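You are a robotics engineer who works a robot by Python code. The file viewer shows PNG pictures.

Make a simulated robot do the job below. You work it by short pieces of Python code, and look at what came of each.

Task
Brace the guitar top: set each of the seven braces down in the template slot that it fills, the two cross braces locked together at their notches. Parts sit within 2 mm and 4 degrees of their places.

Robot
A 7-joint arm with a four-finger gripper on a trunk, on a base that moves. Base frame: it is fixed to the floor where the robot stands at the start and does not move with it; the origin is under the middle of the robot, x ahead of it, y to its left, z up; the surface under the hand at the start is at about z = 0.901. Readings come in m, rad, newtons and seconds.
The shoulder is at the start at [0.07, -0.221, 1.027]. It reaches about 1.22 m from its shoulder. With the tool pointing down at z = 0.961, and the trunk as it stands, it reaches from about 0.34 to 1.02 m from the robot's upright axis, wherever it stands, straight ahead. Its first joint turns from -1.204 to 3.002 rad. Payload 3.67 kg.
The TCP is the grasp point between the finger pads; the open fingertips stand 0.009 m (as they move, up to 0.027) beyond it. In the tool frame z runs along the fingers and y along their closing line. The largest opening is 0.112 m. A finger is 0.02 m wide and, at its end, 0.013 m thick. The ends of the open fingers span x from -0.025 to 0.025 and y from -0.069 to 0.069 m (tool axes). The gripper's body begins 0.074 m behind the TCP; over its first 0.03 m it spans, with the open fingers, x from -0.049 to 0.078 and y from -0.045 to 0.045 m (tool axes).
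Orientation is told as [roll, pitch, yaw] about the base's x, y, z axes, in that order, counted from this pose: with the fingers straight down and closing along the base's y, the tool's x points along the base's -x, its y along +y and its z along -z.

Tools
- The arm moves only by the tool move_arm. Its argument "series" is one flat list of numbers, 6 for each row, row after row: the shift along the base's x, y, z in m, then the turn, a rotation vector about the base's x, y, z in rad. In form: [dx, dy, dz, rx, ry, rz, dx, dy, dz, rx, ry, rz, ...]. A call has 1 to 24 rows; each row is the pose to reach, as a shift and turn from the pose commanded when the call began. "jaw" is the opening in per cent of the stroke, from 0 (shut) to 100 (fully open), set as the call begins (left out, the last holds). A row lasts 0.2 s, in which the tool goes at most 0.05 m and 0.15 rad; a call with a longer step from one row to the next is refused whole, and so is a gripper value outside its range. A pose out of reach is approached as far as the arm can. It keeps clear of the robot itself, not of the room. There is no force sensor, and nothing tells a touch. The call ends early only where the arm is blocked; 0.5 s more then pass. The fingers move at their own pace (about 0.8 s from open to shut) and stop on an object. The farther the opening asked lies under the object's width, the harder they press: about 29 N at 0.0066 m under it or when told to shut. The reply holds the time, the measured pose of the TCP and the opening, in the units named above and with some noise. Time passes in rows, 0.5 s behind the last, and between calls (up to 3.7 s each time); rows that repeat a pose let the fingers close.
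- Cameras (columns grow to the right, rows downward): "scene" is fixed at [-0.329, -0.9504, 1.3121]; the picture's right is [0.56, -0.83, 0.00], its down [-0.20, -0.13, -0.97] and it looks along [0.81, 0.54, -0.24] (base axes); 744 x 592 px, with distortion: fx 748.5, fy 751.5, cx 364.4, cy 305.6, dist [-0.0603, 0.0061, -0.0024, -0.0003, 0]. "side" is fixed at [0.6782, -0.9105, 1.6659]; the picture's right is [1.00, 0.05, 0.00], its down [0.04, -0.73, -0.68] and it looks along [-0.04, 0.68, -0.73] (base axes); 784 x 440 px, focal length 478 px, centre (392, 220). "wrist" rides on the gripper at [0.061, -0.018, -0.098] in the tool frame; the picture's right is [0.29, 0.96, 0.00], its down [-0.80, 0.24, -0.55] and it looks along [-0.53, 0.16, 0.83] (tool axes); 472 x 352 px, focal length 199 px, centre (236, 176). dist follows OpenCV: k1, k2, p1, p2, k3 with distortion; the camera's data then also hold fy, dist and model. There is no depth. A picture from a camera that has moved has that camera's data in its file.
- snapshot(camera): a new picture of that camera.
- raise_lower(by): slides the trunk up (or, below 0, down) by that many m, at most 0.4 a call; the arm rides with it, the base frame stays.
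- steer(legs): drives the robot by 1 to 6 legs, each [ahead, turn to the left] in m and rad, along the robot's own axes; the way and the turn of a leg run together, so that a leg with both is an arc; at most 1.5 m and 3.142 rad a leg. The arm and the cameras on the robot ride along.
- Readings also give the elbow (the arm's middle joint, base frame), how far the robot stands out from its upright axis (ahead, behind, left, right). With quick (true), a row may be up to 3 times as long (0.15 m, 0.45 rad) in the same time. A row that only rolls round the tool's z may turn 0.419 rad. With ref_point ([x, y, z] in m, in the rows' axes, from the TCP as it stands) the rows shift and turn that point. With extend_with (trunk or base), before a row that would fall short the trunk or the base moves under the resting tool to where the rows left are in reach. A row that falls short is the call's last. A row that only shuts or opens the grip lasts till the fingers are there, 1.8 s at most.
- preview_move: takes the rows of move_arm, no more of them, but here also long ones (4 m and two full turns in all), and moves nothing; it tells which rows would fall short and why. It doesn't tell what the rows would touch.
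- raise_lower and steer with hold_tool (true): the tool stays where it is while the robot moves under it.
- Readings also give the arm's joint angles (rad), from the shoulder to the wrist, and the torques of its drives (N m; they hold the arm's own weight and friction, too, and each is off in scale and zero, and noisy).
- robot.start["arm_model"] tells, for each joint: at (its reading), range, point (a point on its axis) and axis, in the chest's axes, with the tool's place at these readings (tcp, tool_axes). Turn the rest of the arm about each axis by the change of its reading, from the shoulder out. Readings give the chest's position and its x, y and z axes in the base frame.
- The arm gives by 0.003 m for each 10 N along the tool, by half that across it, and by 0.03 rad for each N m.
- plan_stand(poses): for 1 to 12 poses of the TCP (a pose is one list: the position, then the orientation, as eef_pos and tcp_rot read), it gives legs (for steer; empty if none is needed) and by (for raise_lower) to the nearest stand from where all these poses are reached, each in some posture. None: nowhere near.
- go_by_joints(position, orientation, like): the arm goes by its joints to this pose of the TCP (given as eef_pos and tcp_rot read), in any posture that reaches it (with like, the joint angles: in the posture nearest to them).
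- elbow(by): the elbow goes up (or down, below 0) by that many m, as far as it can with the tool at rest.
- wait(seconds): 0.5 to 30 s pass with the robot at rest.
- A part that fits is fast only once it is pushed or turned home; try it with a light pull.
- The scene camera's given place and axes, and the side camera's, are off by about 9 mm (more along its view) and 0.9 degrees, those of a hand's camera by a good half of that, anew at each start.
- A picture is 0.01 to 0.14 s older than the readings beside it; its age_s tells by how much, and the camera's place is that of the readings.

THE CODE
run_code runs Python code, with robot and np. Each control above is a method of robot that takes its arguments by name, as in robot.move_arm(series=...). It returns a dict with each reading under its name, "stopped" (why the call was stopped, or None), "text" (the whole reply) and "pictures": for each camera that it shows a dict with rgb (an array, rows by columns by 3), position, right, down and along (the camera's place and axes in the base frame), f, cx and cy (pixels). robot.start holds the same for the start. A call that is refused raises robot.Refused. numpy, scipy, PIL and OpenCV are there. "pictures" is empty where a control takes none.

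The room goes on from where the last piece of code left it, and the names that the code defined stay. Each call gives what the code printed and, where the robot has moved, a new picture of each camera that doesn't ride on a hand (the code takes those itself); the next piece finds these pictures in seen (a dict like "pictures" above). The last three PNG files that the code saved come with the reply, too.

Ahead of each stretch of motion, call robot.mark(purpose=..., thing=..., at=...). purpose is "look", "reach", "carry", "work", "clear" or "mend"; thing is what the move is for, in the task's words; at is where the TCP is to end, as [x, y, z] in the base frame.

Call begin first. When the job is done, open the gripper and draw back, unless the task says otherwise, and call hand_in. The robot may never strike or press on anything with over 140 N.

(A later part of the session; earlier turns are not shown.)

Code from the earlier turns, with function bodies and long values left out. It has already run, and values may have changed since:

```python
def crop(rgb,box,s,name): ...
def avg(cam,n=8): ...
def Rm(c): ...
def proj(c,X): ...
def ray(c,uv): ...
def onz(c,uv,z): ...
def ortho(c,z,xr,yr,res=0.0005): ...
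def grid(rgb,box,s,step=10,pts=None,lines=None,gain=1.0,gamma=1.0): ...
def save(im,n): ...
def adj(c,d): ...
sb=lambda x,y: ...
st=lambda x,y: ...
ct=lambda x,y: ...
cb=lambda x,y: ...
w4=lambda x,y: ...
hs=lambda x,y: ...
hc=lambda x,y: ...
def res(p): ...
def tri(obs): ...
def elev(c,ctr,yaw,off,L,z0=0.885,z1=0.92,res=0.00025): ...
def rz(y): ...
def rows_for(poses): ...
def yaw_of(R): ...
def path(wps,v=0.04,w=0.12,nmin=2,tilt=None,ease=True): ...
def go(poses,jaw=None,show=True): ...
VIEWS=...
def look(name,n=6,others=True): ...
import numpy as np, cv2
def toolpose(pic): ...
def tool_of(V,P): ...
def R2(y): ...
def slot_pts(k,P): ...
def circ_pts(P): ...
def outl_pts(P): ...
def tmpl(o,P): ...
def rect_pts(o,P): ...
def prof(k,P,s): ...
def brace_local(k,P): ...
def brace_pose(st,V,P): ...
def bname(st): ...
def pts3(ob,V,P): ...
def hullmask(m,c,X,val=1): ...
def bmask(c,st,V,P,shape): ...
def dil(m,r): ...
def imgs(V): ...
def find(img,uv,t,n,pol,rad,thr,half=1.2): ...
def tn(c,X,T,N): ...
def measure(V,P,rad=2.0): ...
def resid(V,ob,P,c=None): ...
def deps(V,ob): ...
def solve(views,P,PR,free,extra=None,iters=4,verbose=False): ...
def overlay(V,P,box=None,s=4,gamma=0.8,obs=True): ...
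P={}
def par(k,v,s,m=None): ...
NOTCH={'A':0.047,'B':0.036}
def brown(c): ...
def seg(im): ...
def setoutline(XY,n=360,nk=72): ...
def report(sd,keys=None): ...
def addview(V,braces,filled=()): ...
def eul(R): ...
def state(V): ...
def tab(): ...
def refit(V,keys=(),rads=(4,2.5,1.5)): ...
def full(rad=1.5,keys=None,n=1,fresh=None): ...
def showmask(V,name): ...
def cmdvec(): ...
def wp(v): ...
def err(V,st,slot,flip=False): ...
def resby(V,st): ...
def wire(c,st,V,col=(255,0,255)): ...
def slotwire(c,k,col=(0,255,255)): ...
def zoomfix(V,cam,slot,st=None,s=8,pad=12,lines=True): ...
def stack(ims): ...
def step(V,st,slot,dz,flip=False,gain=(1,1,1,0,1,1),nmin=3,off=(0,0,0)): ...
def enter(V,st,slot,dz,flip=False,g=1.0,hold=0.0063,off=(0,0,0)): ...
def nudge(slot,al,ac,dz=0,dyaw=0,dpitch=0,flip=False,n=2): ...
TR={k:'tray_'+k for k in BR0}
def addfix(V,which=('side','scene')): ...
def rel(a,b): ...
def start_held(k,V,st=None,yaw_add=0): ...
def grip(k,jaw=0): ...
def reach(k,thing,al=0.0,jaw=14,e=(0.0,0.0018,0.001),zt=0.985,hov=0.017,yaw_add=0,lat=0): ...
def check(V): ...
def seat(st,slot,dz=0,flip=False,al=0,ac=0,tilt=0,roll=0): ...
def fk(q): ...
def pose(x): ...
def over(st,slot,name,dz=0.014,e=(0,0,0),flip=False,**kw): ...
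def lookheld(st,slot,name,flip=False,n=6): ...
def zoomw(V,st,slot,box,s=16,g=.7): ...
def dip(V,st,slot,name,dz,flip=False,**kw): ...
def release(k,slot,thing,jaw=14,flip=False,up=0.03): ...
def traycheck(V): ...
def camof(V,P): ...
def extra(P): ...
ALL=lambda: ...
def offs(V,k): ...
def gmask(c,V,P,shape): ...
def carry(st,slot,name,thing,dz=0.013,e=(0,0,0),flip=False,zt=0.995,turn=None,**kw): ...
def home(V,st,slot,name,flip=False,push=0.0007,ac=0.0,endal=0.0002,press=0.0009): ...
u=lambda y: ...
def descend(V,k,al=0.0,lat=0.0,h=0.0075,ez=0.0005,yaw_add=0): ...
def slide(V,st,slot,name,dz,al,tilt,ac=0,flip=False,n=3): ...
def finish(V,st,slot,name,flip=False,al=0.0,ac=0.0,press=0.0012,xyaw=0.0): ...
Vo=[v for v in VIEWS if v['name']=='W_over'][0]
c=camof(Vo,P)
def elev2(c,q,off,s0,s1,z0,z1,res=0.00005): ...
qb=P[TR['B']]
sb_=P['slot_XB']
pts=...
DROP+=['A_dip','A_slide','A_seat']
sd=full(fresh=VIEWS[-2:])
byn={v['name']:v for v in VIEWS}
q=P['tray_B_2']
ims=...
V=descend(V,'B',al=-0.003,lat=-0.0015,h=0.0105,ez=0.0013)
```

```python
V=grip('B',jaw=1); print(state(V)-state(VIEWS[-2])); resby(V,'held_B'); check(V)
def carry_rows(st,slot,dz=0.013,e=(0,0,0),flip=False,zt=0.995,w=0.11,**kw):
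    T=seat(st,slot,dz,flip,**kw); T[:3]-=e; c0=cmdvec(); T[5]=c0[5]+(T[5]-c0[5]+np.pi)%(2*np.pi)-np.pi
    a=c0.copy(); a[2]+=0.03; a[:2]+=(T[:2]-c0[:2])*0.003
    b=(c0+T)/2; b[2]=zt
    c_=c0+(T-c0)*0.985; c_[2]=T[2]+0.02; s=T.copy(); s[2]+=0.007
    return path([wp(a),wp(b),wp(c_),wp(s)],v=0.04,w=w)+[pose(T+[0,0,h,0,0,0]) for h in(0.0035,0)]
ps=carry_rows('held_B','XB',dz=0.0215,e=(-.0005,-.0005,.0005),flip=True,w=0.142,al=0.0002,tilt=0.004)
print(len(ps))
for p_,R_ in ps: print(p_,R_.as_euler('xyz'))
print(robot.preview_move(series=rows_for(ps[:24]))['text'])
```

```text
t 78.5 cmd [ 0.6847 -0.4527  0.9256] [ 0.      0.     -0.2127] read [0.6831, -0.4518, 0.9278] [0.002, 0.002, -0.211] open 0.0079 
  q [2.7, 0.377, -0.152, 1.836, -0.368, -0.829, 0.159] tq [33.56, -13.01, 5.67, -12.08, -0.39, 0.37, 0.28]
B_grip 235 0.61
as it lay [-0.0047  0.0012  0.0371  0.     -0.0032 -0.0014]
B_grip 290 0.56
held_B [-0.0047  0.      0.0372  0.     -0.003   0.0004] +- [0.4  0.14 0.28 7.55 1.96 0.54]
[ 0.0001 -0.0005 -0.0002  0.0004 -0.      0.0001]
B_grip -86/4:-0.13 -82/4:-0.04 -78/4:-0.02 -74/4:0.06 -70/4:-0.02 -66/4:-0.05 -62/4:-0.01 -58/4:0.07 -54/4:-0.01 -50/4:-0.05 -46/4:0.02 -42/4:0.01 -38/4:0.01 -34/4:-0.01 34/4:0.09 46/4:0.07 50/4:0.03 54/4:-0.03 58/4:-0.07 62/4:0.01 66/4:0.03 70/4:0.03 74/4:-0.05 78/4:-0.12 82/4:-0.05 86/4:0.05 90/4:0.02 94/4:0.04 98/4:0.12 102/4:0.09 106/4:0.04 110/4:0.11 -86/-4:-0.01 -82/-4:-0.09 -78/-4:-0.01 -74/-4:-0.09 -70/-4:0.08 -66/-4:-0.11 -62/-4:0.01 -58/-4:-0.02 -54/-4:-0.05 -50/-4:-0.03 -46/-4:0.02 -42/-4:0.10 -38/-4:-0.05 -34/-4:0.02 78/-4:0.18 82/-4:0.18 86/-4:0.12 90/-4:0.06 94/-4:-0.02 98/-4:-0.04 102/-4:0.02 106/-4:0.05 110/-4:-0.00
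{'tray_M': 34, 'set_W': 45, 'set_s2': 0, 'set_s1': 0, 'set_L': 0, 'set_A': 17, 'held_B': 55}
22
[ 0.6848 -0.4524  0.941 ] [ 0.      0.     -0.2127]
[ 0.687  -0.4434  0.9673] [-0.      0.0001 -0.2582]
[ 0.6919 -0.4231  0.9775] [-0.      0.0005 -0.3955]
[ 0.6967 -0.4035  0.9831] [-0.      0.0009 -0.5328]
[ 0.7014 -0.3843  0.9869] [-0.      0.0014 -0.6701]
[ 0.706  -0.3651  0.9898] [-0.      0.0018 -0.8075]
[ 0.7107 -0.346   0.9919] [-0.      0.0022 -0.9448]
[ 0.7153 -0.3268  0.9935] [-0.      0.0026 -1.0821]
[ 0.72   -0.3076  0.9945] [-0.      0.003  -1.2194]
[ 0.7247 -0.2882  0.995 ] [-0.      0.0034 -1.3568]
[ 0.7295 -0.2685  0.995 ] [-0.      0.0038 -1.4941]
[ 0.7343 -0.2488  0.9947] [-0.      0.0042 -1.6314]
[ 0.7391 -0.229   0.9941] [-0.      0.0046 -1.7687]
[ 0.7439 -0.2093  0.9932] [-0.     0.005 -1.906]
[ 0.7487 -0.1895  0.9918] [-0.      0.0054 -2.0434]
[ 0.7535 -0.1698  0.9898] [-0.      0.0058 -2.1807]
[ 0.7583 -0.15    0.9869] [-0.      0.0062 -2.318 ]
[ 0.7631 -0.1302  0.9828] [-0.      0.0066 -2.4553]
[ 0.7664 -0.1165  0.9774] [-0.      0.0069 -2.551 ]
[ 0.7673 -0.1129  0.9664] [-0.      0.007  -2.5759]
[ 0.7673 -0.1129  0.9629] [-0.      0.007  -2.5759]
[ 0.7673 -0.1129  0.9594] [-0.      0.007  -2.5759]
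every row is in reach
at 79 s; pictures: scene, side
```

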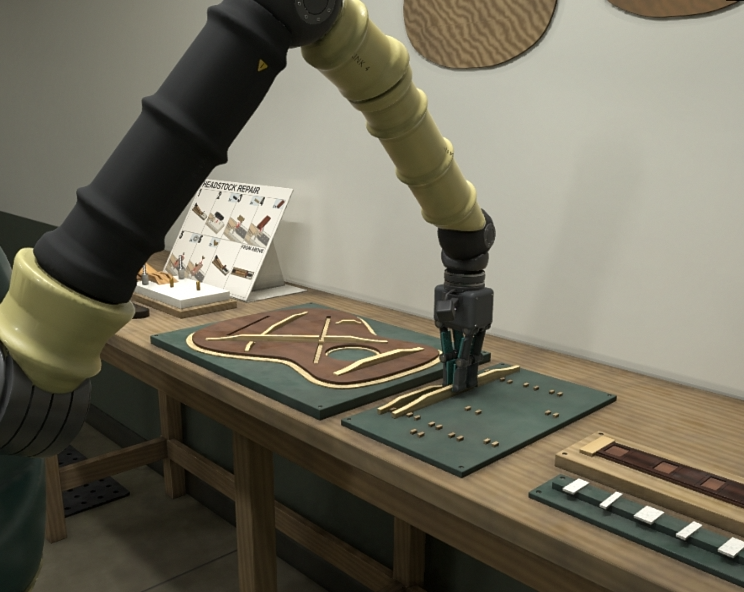

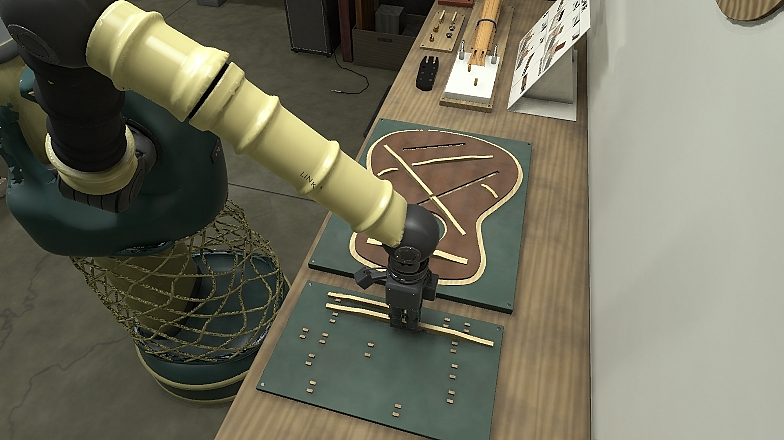

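```python
robot.mark(purpose='carry',thing='cross brace with the lower notch',at=[float(x) for x in seat('held_B','XB',0,True)[:3]])
c0=cmdvec()
ps=[pose(c0+[0,0,0.009,0,0,0]),pose(c0+[0,0,0.027,0,0,0])]+ps[1:]
go(ps); V=lookheld('held_B','XB','B_over',True)
DROP+=['B_grip']
sd=full(fresh=VIEWS[-2:],rad=2); sd=full(fresh=VIEWS[-1:]); report(sd,['slot_XB','held_B','set_A']); err(V,'held_B','XB',True); resby(V,'held_B'); err(V,'set_A','XA')
save(overlay(V,P),'a.png')
save(stack([zoomfix(V,'side','XB','held_B',11),zoomfix(V,'scene','XB','held_B',11)]),'b.png')
```

```text
t 83.9 cmd [ 0.7673 -0.1129  0.9594] [-0.      0.007  -2.5759] read [0.7678, -0.1107, 0.9611] [0.0, 0.009, -2.58] open 0.0079 
  q [2.606, -0.232, -0.01, 1.686, 0.264, -0.918, 2.529] tq [38.67, 10.02, -4.28, -13.5, -0.35, 0.23, 0.25]
B_over 404 1.03
 along -0.26 | across near -0.66 mid -0.93 far -1.20 | above floor near 24.72 mid 23.36 far 22.00
 state-cmd [-0.7  0.4  2.4 -0.9  4.7 -1.7]
[('start', 1278, 0.63), ('W_way', 1132, 0.67), ('W_hov', 533, 0.5), ('W_down', 458, 0.53), ('W_over', 614, 0.65), ('W_off', 739, 0.5), ('s2_hov', 593, 0.47), ('s2_down', 518, 0.64), ('s2_way', 431, 0.63), ('s2_over', 319, 0.58), ('s2_off', 389, 0.52), ('s1_hov', 451, 0.55), ('s1_down', 408, 0.56), ('s1_way', 571, 0.68), ('s1_over', 354, 0.71), ('s1_off', 404, 0.67), ('L_hov', 359, 0.65), ('L_down', 302, 0.65), ('L_over', 332, 0.46), ('L_off', 381, 0.61), ('A_hov', 342, 0.52), ('A_down', 263, 0.6), ('A_over', 441, 0.59), ('A_off', 544, 0.59), ('B_hov', 370, 0.54), ('B_down', 304, 0.51), ('B_over', 408, 0.68), ('side0', 1419, 0.18), ('scene0', 1494, 0.31), ('side_s2_hov', 679, 0.19), ('scene_s2_hov', 1272, 0.3)]
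[('start', 1278, 0.63), ('W_way', 1132, 0.67), ('W_hov', 533, 0.5), ('W_down', 458, 0.54), ('W_over', 614, 0.64), ('W_off', 739, 0.5), ('s2_hov', 593, 0.48), ('s2_down', 518, 0.64), ('s2_way', 431, 0.64), ('s2_over', 319, 0.59), ('s2_off', 389, 0.52), ('s1_hov', 451, 0.55), ('s1_down', 408, 0.56), ('s1_way', 571, 0.68), ('s1_over', 354, 0.71), ('s1_off', 404, 0.66), ('L_hov', 359, 0.65), ('L_down', 302, 0.66), ('L_over', 332, 0.46), ('L_off', 381, 0.6), ('A_hov', 342, 0.52), ('A_down', 263, 0.61), ('A_over', 441, 0.59), ('A_off', 544, 0.58), ('B_hov', 370, 0.54), ('B_down', 304, 0.5), ('B_over', 406, 0.68), ('side0', 1419, 0.18), ('scene0', 1494, 0.31), ('side_s2_hov', 679, 0.19), ('scene_s2_hov', 1272, 0.3)]
slot_XB [ 0.7633 -0.1156  0.5661  0.3144  0.0088] +- [0.2  0.19 0.64 0.21 0.03]
held_B [-0.0047  0.0001  0.0372 -0.0015 -0.0033  0.0008] +- [0.4  0.19 0.28 7.58 1.96 0.92]
set_A [ 0.7103 -0.0933 -1.0043 -0.0009  0.0019 -0.0004] +- [0.23 0.26 0.79 0.13 6.45 0.78]
 along -0.43 | across near -0.56 mid -0.92 far -1.28 | above floor near 24.22 mid 23.06 far 21.90
B_over -86/4:0.08 -82/4:0.03 -78/4:0.03 -74/4:0.06 -70/4:0.02 -66/4:0.05 -62/4:-0.00 -58/4:-0.03 -54/4:-0.01 -50/4:0.09 -46/4:0.05 -42/4:-0.10 -38/4:-0.00 -34/4:0.08 30/4:0.18 34/4:0.04 38/4:0.08 46/4:0.13 50/4:0.07 54/4:-0.02 58/4:-0.09 62/4:-0.09 66/4:0.02 70/4:0.07 74/4:0.03 78/4:-0.03 82/4:-0.09 86/4:-0.12 90/4:-0.06 94/4:0.06 98/4:0.08 102/4:0.02 106/4:0.06 110/4:0.15 -86/-4:-0.10 -82/-4:-0.02 -78/-4:-0.10 -74/-4:0.08 -70/-4:0.03 -66/-4:0.05 -62/-4:0.07 -58/-4:0.19 -54/-4:-0.15 -50/-4:-0.08 -46/-4:0.14 -42/-4:0.17 -38/-4:0.28 -34/-4:0.18 70/-4:-0.14 74/-4:-0.12 78/-4:0.12 82/-4:0.24 86/-4:0.22 90/-4:0.09 94/-4:0.12 98/-4:0.13 102/-4:0.01 106/-4:-0.12 110/-4:-0.26
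 along 0.07 | across near -0.40 mid -0.36 far -0.31 | above floor near -0.99 mid -0.92 far -0.85
at 84 s; pictures: scene, side, a.png, b.png
```

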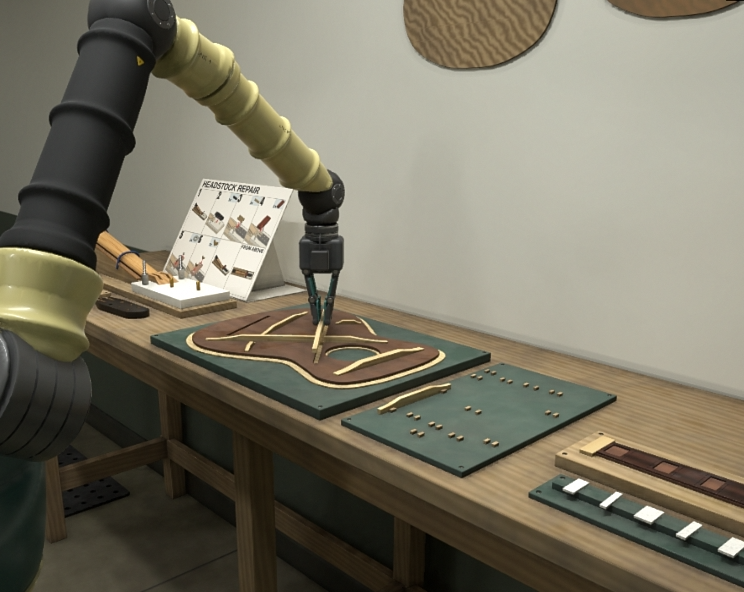

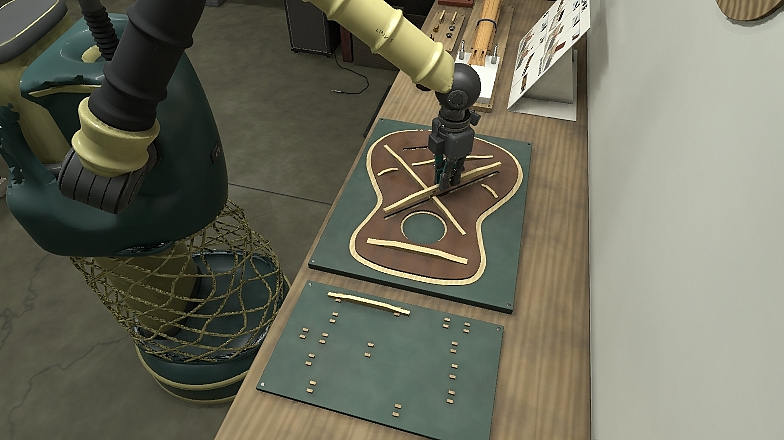

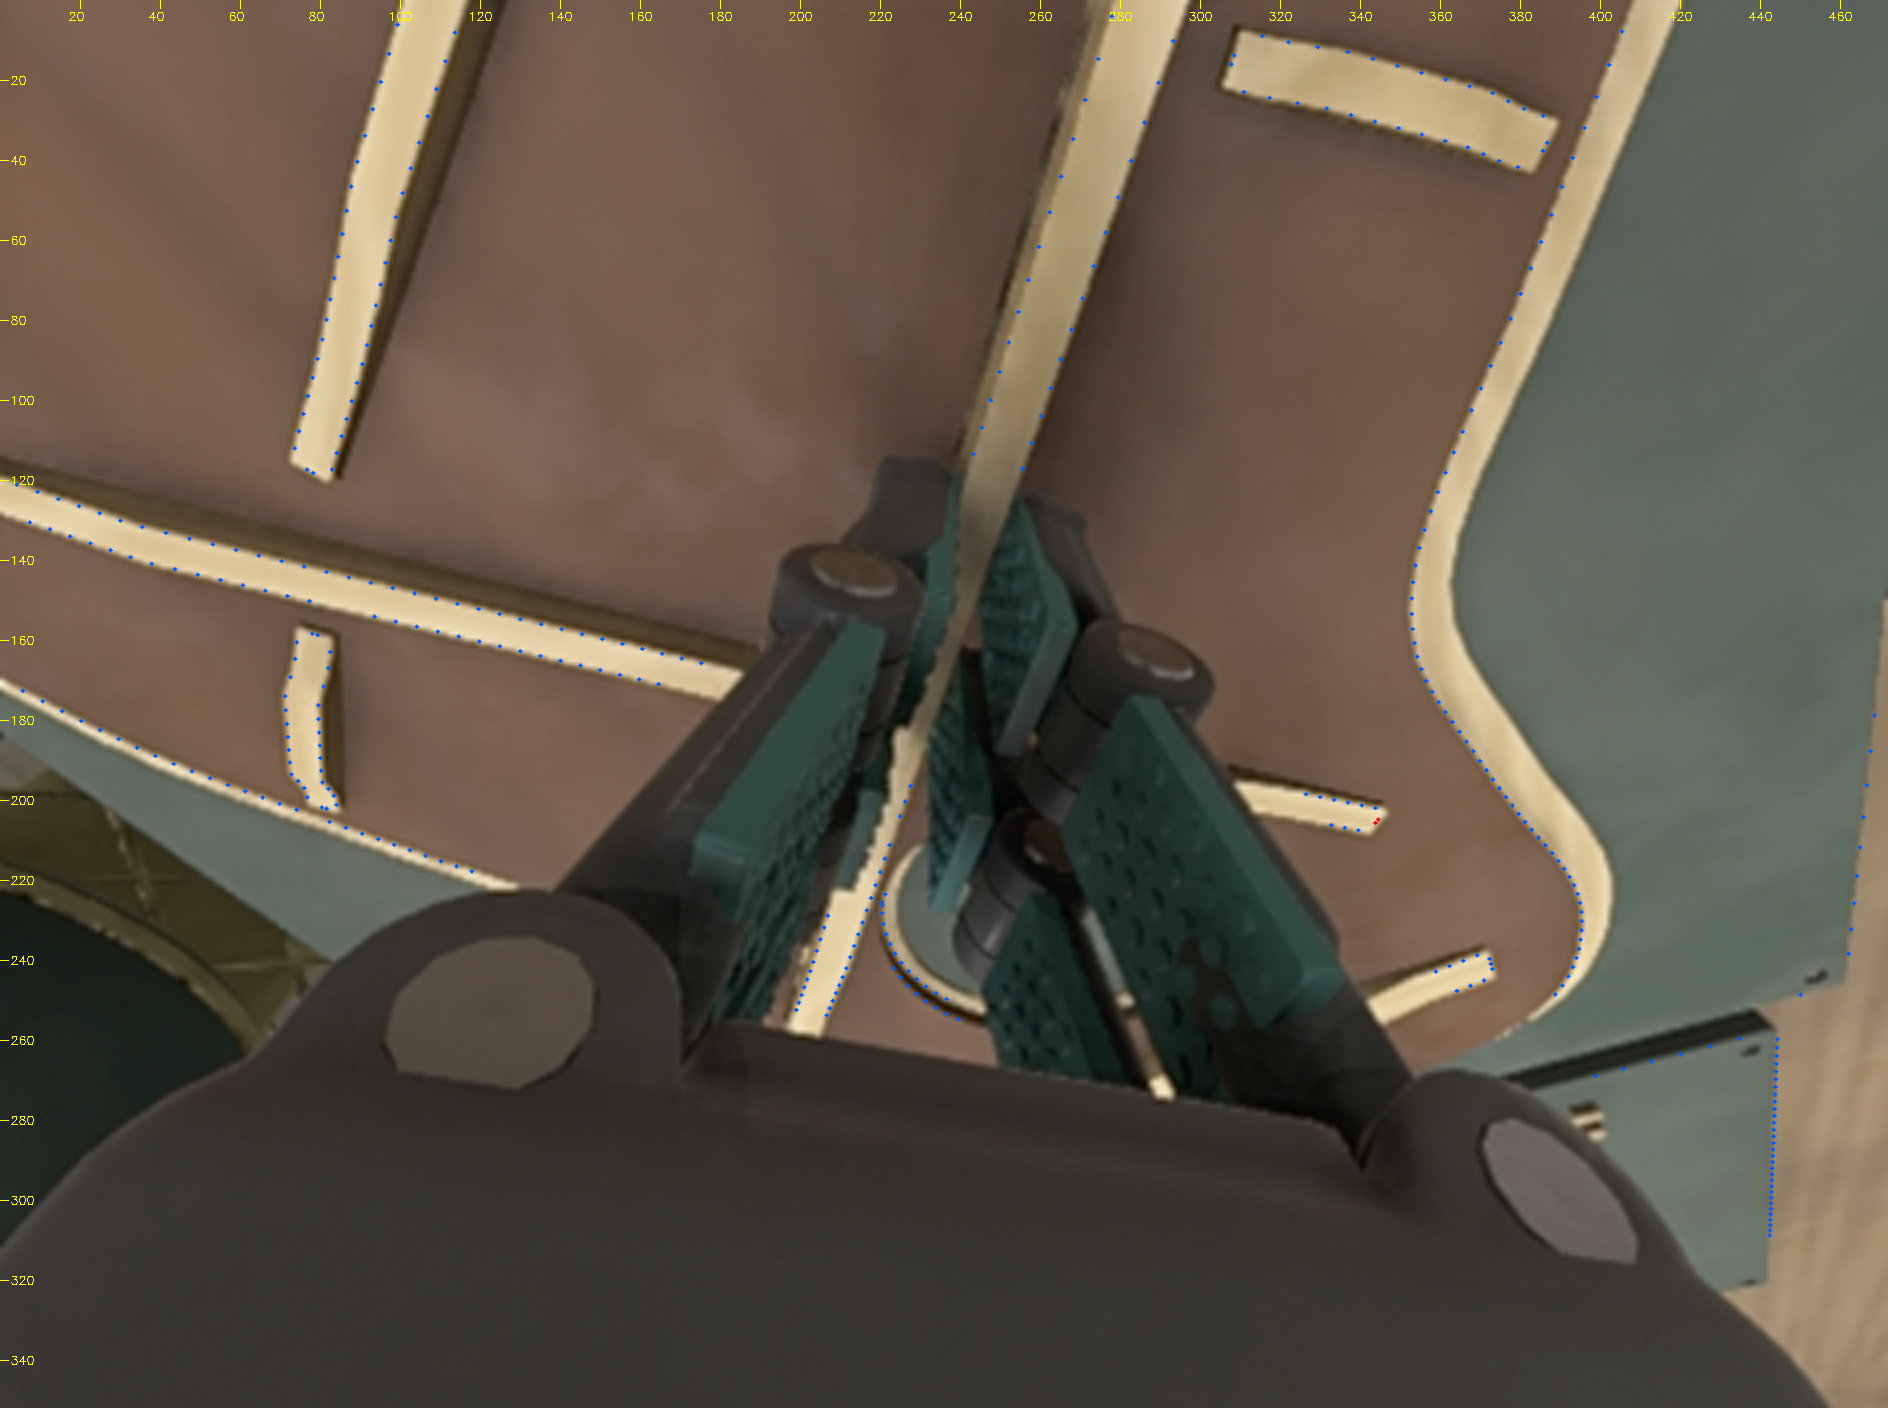

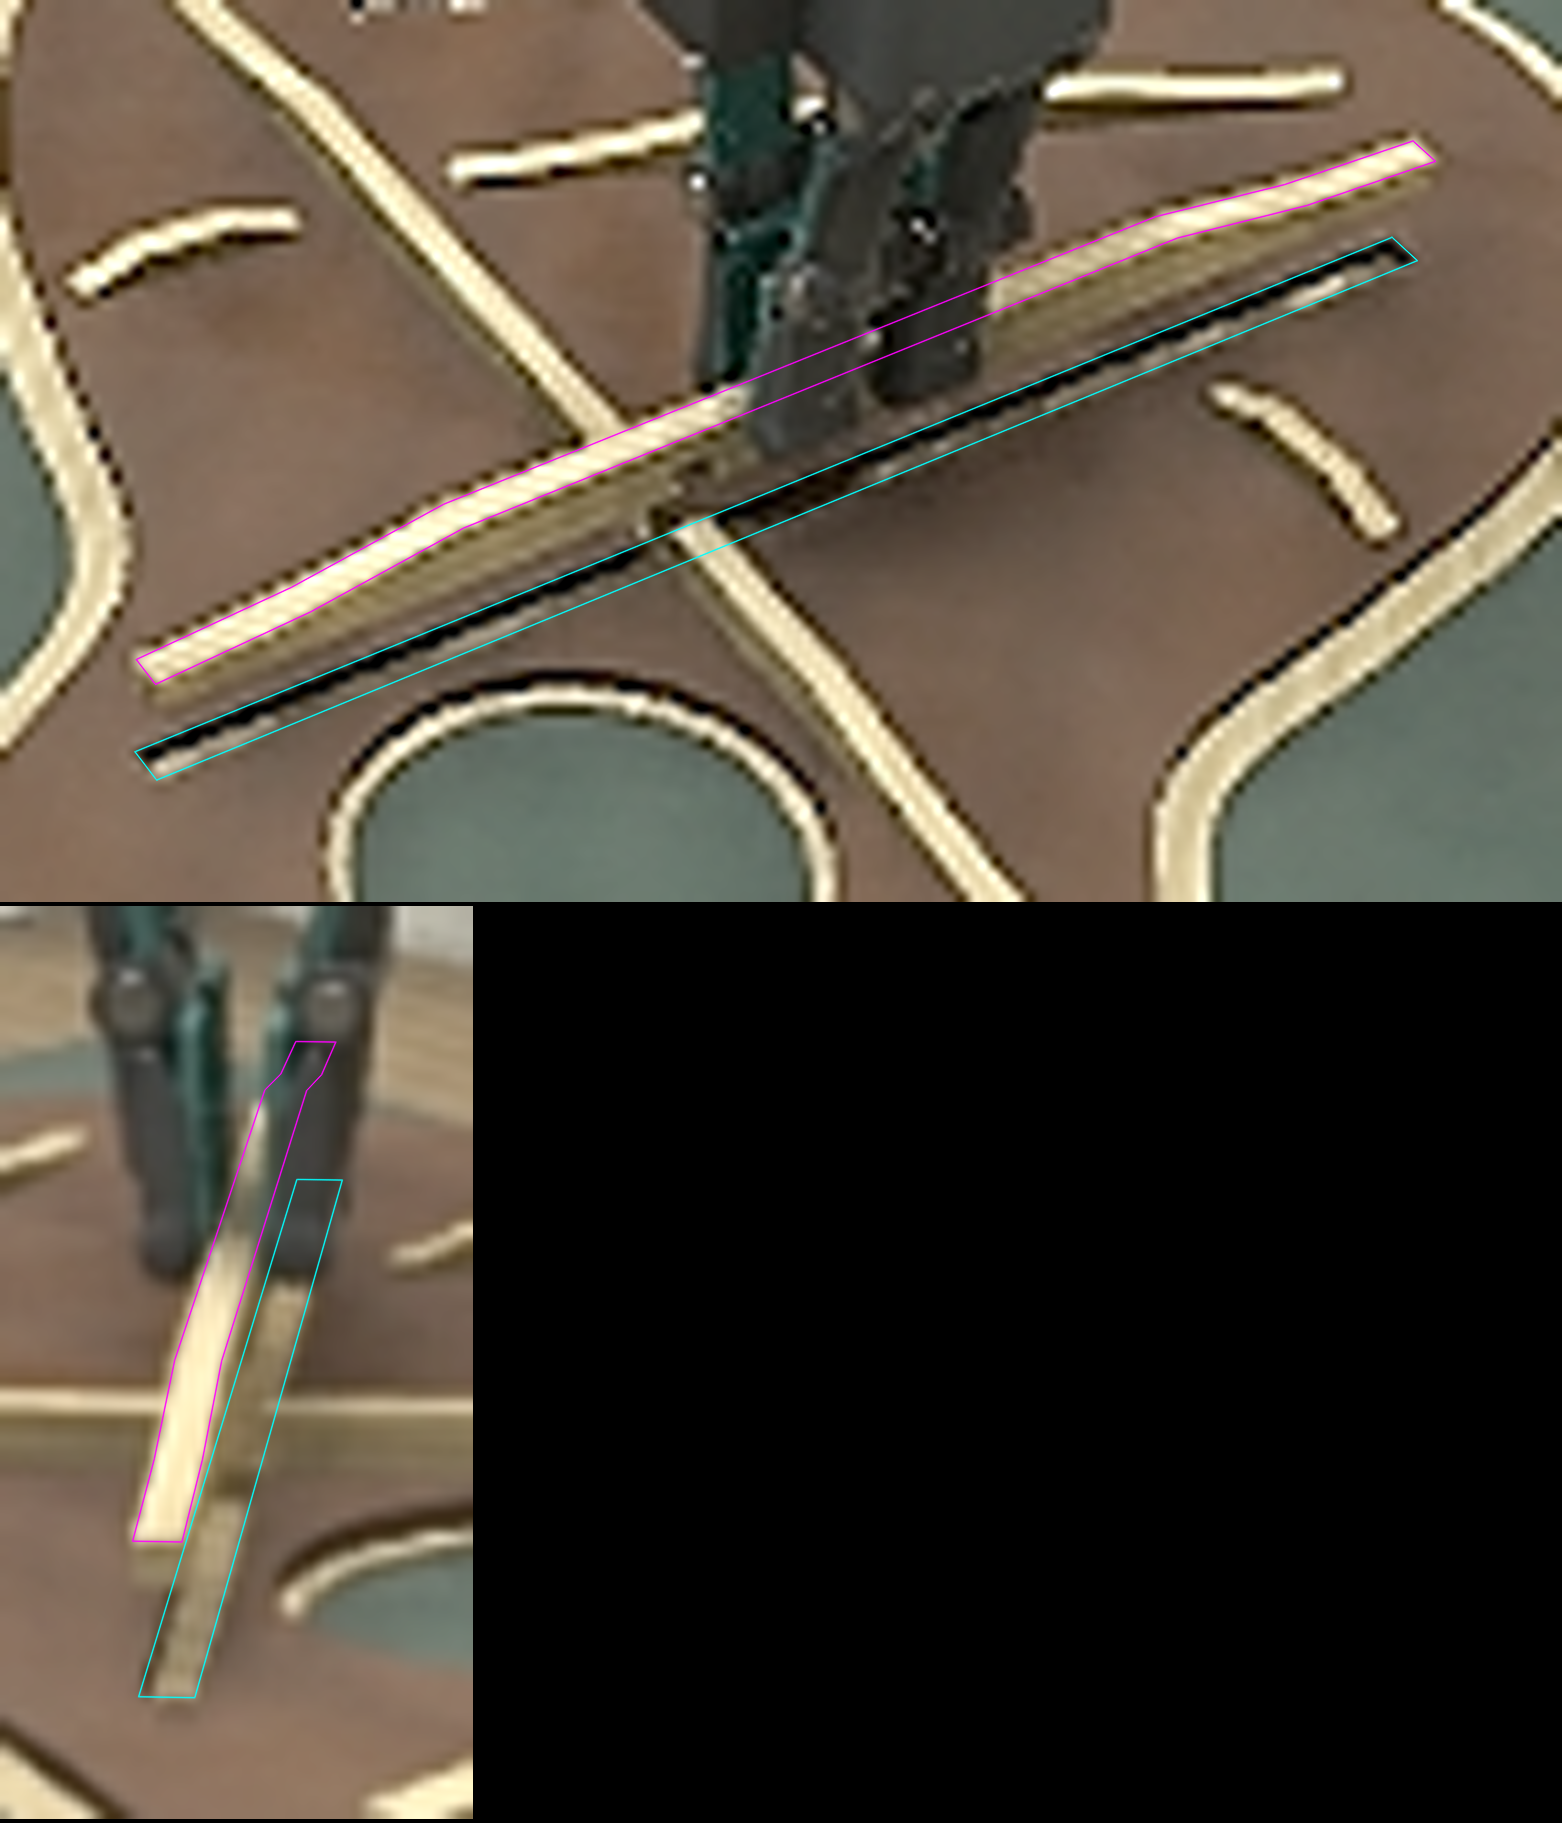

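```python
V=dip(V,'held_B','XB','B_low',0.0112,flip=True,al=0.0,ac=0.0002,tilt=0.006)
save(stack([zoomfix(V,'side','XB','held_B',11,lines=False),np.hstack([zoomfix(V,'scene','XB','held_B',11),zoomfix(V,'scene','XB','held_B',11,lines=False)])]),'b.png')
```

```text
step [  0.27  -1.14 -11.86   0.    -1.38   2.29]
t 85.0 cmd [ 0.7675 -0.114   0.9476] [-0.      0.0056 -2.5736] read [0.7674, -0.1119, 0.949] [0.0, 0.008, -2.571] open 0.0079 
  q [2.59, -0.225, -0.005, 1.691, 0.255, -0.897, 2.525] tq [39.3, 9.99, -3.73, -13.2, -0.3, 0.34, 0.2]
B_low 368 0.66
 along -0.55 | across near -0.51 mid 0.49 far 1.48 | above floor near 11.85 mid 10.79 far 9.73
 state-cmd [ 0.   0.8  1.8 -0.3  4.4  3.6]
at 85 s; pictures: scene, side, b.png
```

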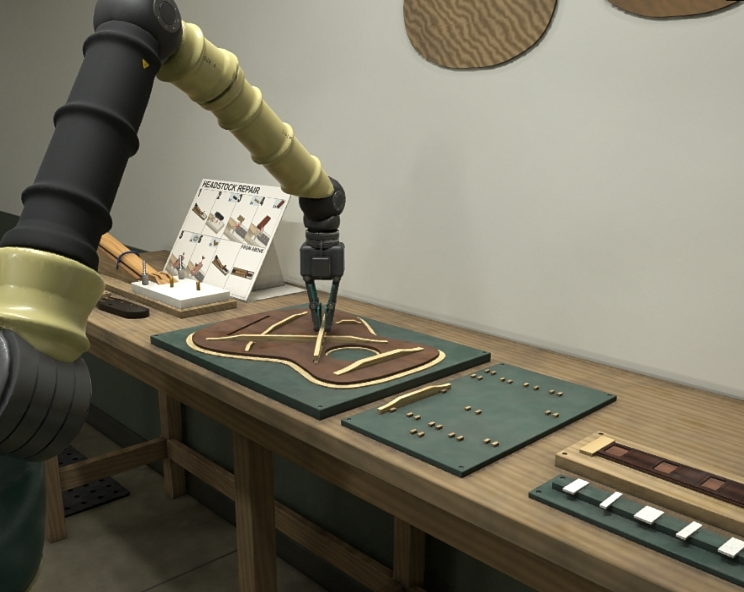

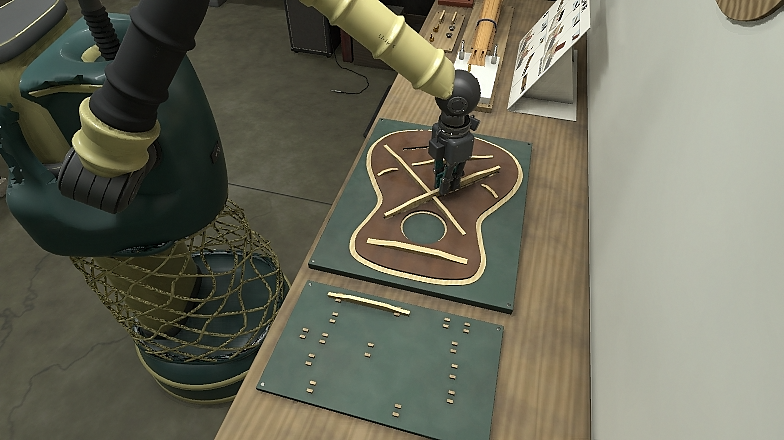

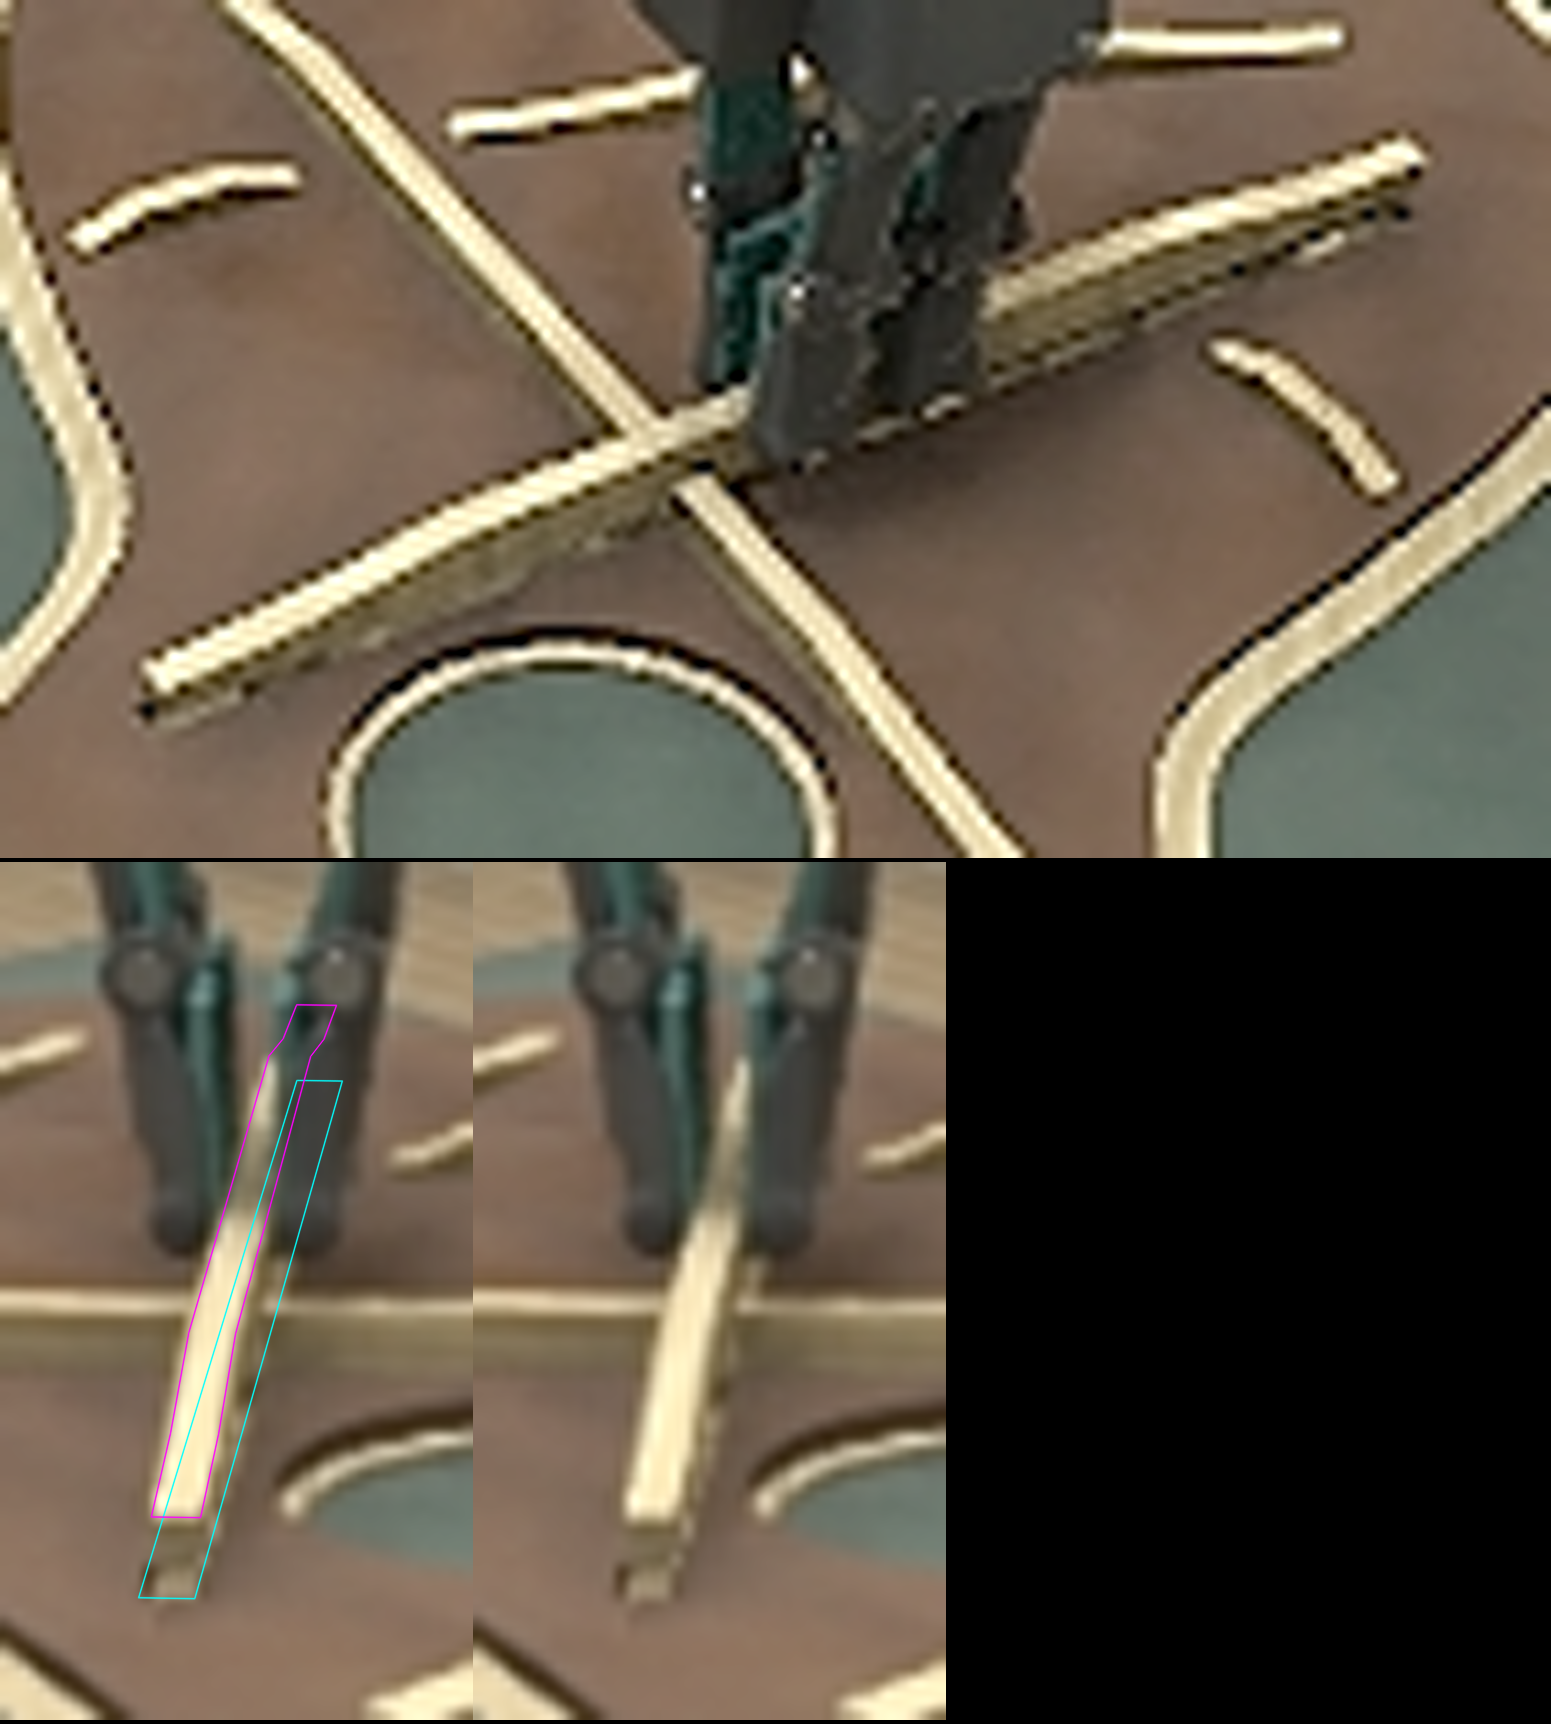

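```python
c0=cmdvec(); Rs=R2(P['slot_XB'][2]-np.pi); e=np.r_[Rs@np.array([0.75,-0.3,-4.3])*1e-3,0,0,-0.0042]
rows=[]
for fl,fz in((0.7,0.1),(1,0.25),(1,0.6),(1,1)):
    x=c0+e*fl; x[2]=c0[2]+e[2]*fz; rows.append(pose(x))
go(rows); V=lookheld('held_B','XB','B_eng',True)
save(stack([zoomfix(V,'side','XB','held_B',11,lines=False),np.hstack([zoomfix(V,'scene','XB','held_B',11),zoomfix(V,'scene','XB','held_B',11,lines=False)])]),'b.png')
```

```text
t 86.3 cmd [ 0.7668 -0.1142  0.9433] [-0.      0.0056 -2.5778] read [0.7672, -0.1131, 0.9431] [0.0, 0.009, -2.579] open 0.0079 
  q [2.585, -0.227, -0.007, 1.696, 0.26, -0.888, 2.529] tq [38.99, 10.34, -4.45, -13.43, -0.35, 0.35, 0.19]
B_eng 359 0.69
 along 0.17 | across near 0.31 mid -0.11 far -0.53 | above floor near 7.19 mid 6.14 far 5.10
 state-cmd [-0.1  1.   1.4 -0.   4.3 -1.3]
at 86 s; pictures: scene, side, b.png
```

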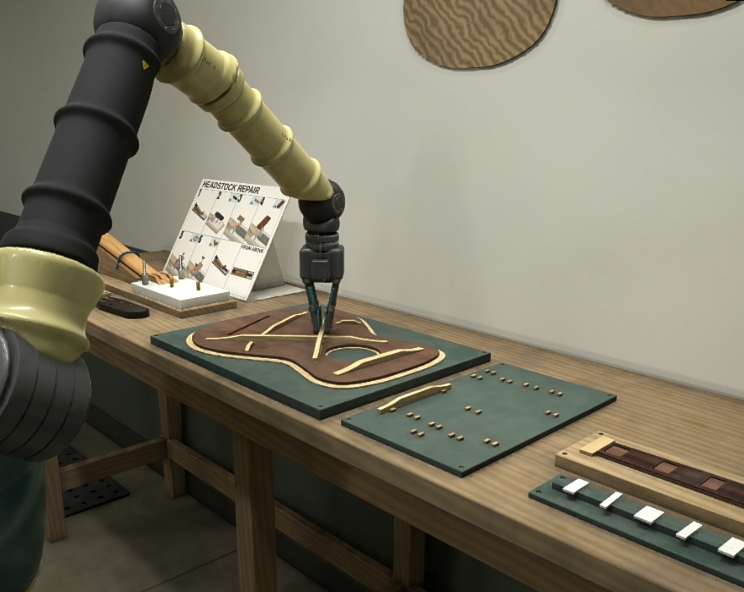

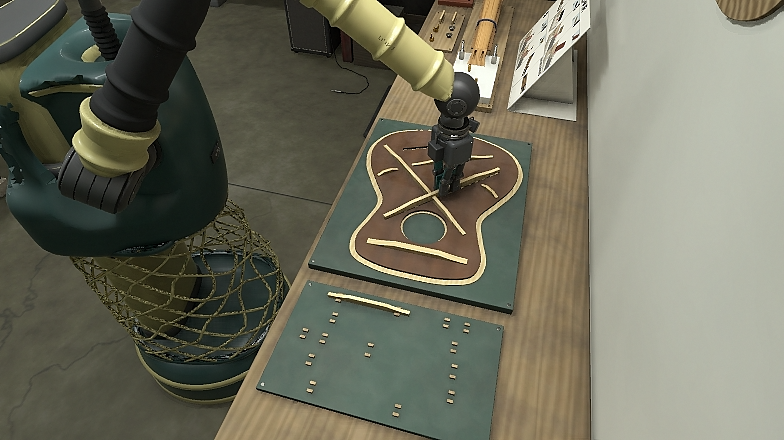

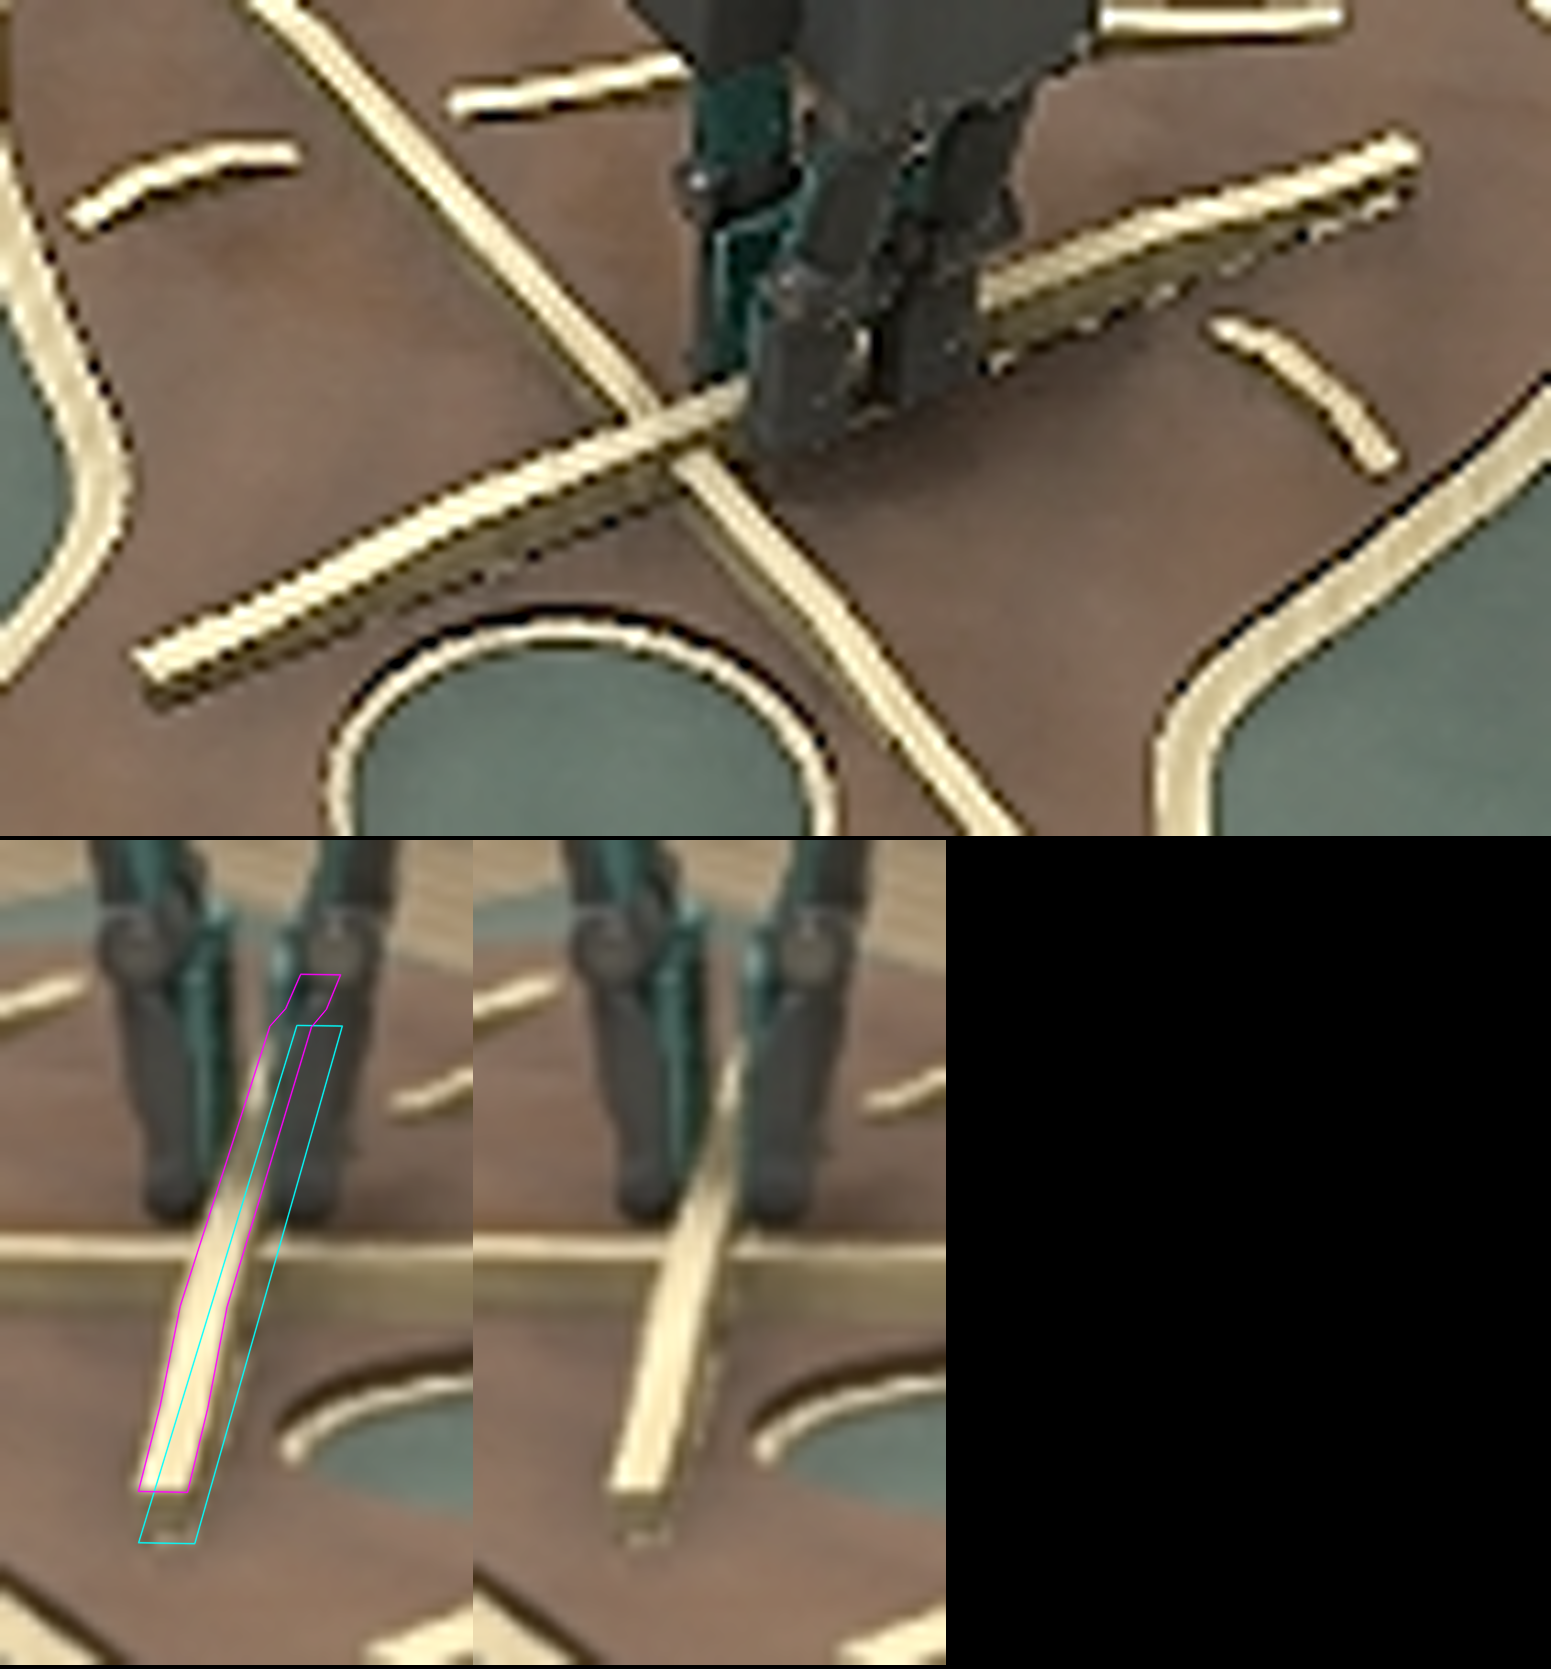

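```python
c0=cmdvec(); e=np.r_[Rs@np.array([-0.2,0.3,-2.5])*1e-3,0,0,0.0003]
rows=[]
for fl,fz in((1,0.1),(1,0.5),(1,1)):
    x=c0+e*fl; x[2]=c0[2]+e[2]*fz; rows.append(pose(x))
go(rows); V=lookheld('held_B','XB','B_in',True); resby(V,'held_B')
```

```text
t 87.2 cmd [ 0.7671 -0.1143  0.9408] [-0.      0.0056 -2.5775] read [0.7658, -0.1119, 0.942] [-0.001, 0.009, -2.577] open 0.0079 
  q [2.583, -0.227, -0.007, 1.698, 0.26, -0.885, 2.527] tq [39.38, 10.85, -4.67, -12.23, -0.54, 0.18, 0.29]
B_in 339 0.65
 along 0.44 | across near 0.37 mid 0.16 far -0.05 | above floor near 4.44 mid 3.57 far 2.70
 state-cmd [-0.4  0.8  1.4 -0.4  3.2 -0.2]
B_in -86/4:0.04 -82/4:-0.03 -78/4:-0.03 -74/4:0.00 -70/4:-0.12 -66/4:-0.07 -62/4:-0.04 -58/4:-0.10 -54/4:-0.05 -50/4:-0.11 -46/4:-0.07 -42/4:-0.02 -38/4:-0.14 -34/4:-0.08 46/4:0.12 50/4:0.05 54/4:-0.00 58/4:-0.02 62/4:-0.01 66/4:0.01 70/4:0.05 74/4:0.01 78/4:-0.02 82/4:-0.03 86/4:0.01 90/4:0.01 94/4:0.06 98/4:0.12 102/4:0.11 106/4:0.09 110/4:0.17 -86/-4:-0.05 -82/-4:-0.05 -78/-4:-0.07 -74/-4:0.01 -70/-4:0.01 -66/-4:-0.09 -62/-4:0.08 -58/-4:0.07 -54/-4:-0.22 -50/-4:0.01 -46/-4:0.08 -42/-4:0.16 -38/-4:0.36 -34/-4:0.14 74/-4:-0.12 78/-4:0.11 82/-4:0.15 86/-4:0.04 90/-4:0.08 94/-4:0.04 98/-4:0.01 102/-4:0.05 106/-4:0.04 110/-4:-0.15
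at 87 s; pictures: scene, side
```

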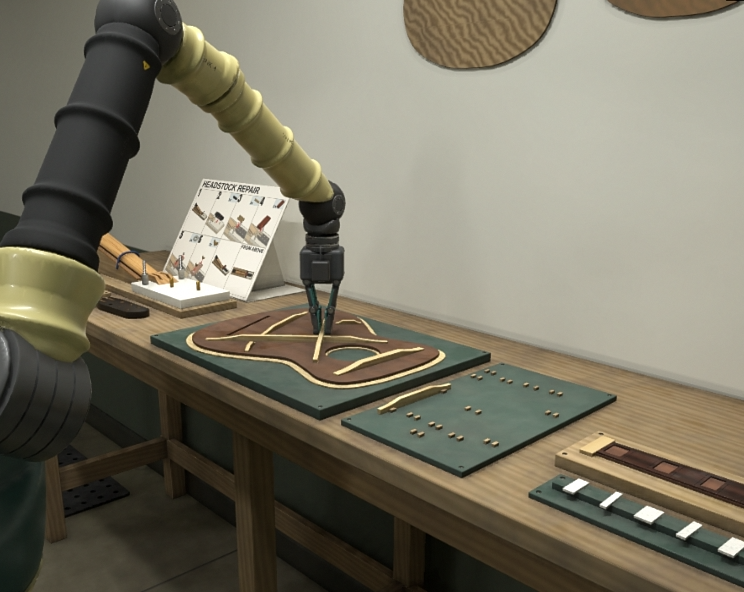

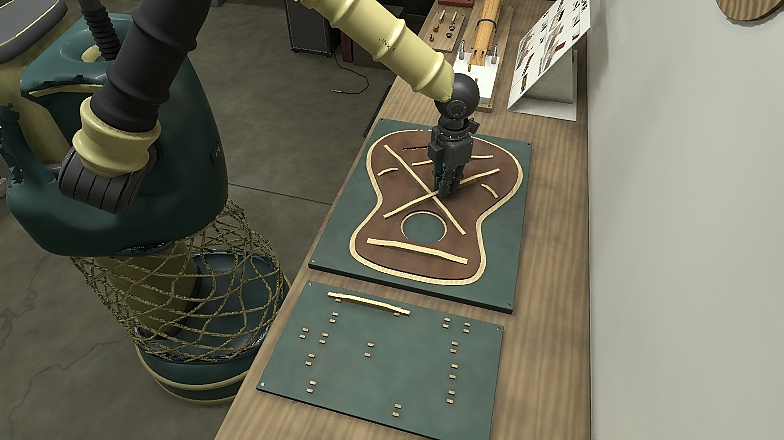

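```python
V=finish(V,'held_B','XB','B_seat',flip=True,al=0.0001,ac=0.0001,press=0.0024); resby(V,'held_B')
save(stack([zoomfix(V,'side','XB','held_B',11,lines=False),np.hstack([zoomfix(V,'scene','XB','held_B',11),zoomfix(V,'scene','XB','held_B',11,lines=False)])]),'b.png')
```

```text
t 88.4 cmd [ 0.7675 -0.114   0.9348] [-0.      0.0001 -2.5761] read [0.7671, -0.1134, 0.937] [-0.002, 0.004, -2.576] open 0.0079 
  q [2.576, -0.229, -0.009, 1.696, 0.26, -0.883, 2.527] tq [36.98, 9.69, -5.74, -10.28, -1.08, -0.31, 0.21]
B_seat 325 0.68
 along 0.46 | across near 0.35 mid 0.28 far 0.21 | above floor near -0.43 mid -0.84 far -1.24
 state-cmd [-0.7  0.4  2.9 -0.4  5.8 -0.7]
B_seat -86/4:0.15 -82/4:0.13 -78/4:0.07 -74/4:0.11 -70/4:-0.08 -66/4:0.02 -62/4:-0.01 -58/4:0.00 -54/4:-0.07 -50/4:-0.06 -46/4:-0.06 -42/4:0.02 -38/4:-0.10 -34/4:-0.11 46/4:0.11 50/4:0.05 54/4:-0.00 58/4:-0.06 62/4:-0.12 66/4:-0.04 70/4:0.01 74/4:-0.00 78/4:-0.03 82/4:-0.07 86/4:-0.07 90/4:-0.03 94/4:0.04 98/4:0.03 102/4:-0.04 106/4:0.04 110/4:0.11 -86/-4:-0.19 -82/-4:-0.12 -78/-4:-0.19 -74/-4:-0.10 -70/-4:-0.16 -66/-4:-0.07 -62/-4:-0.04 -58/-4:0.01 -54/-4:-0.34 -50/-4:-0.08 -46/-4:-0.10 -42/-4:0.03 -38/-4:0.19 -34/-4:0.12 74/-4:-0.08 78/-4:0.10 82/-4:0.21 86/-4:0.04 90/-4:0.11 94/-4:0.10 98/-4:0.16 102/-4:0.19 106/-4:0.12 110/-4:0.29
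at 88 s; pictures: scene, side, b.png
```

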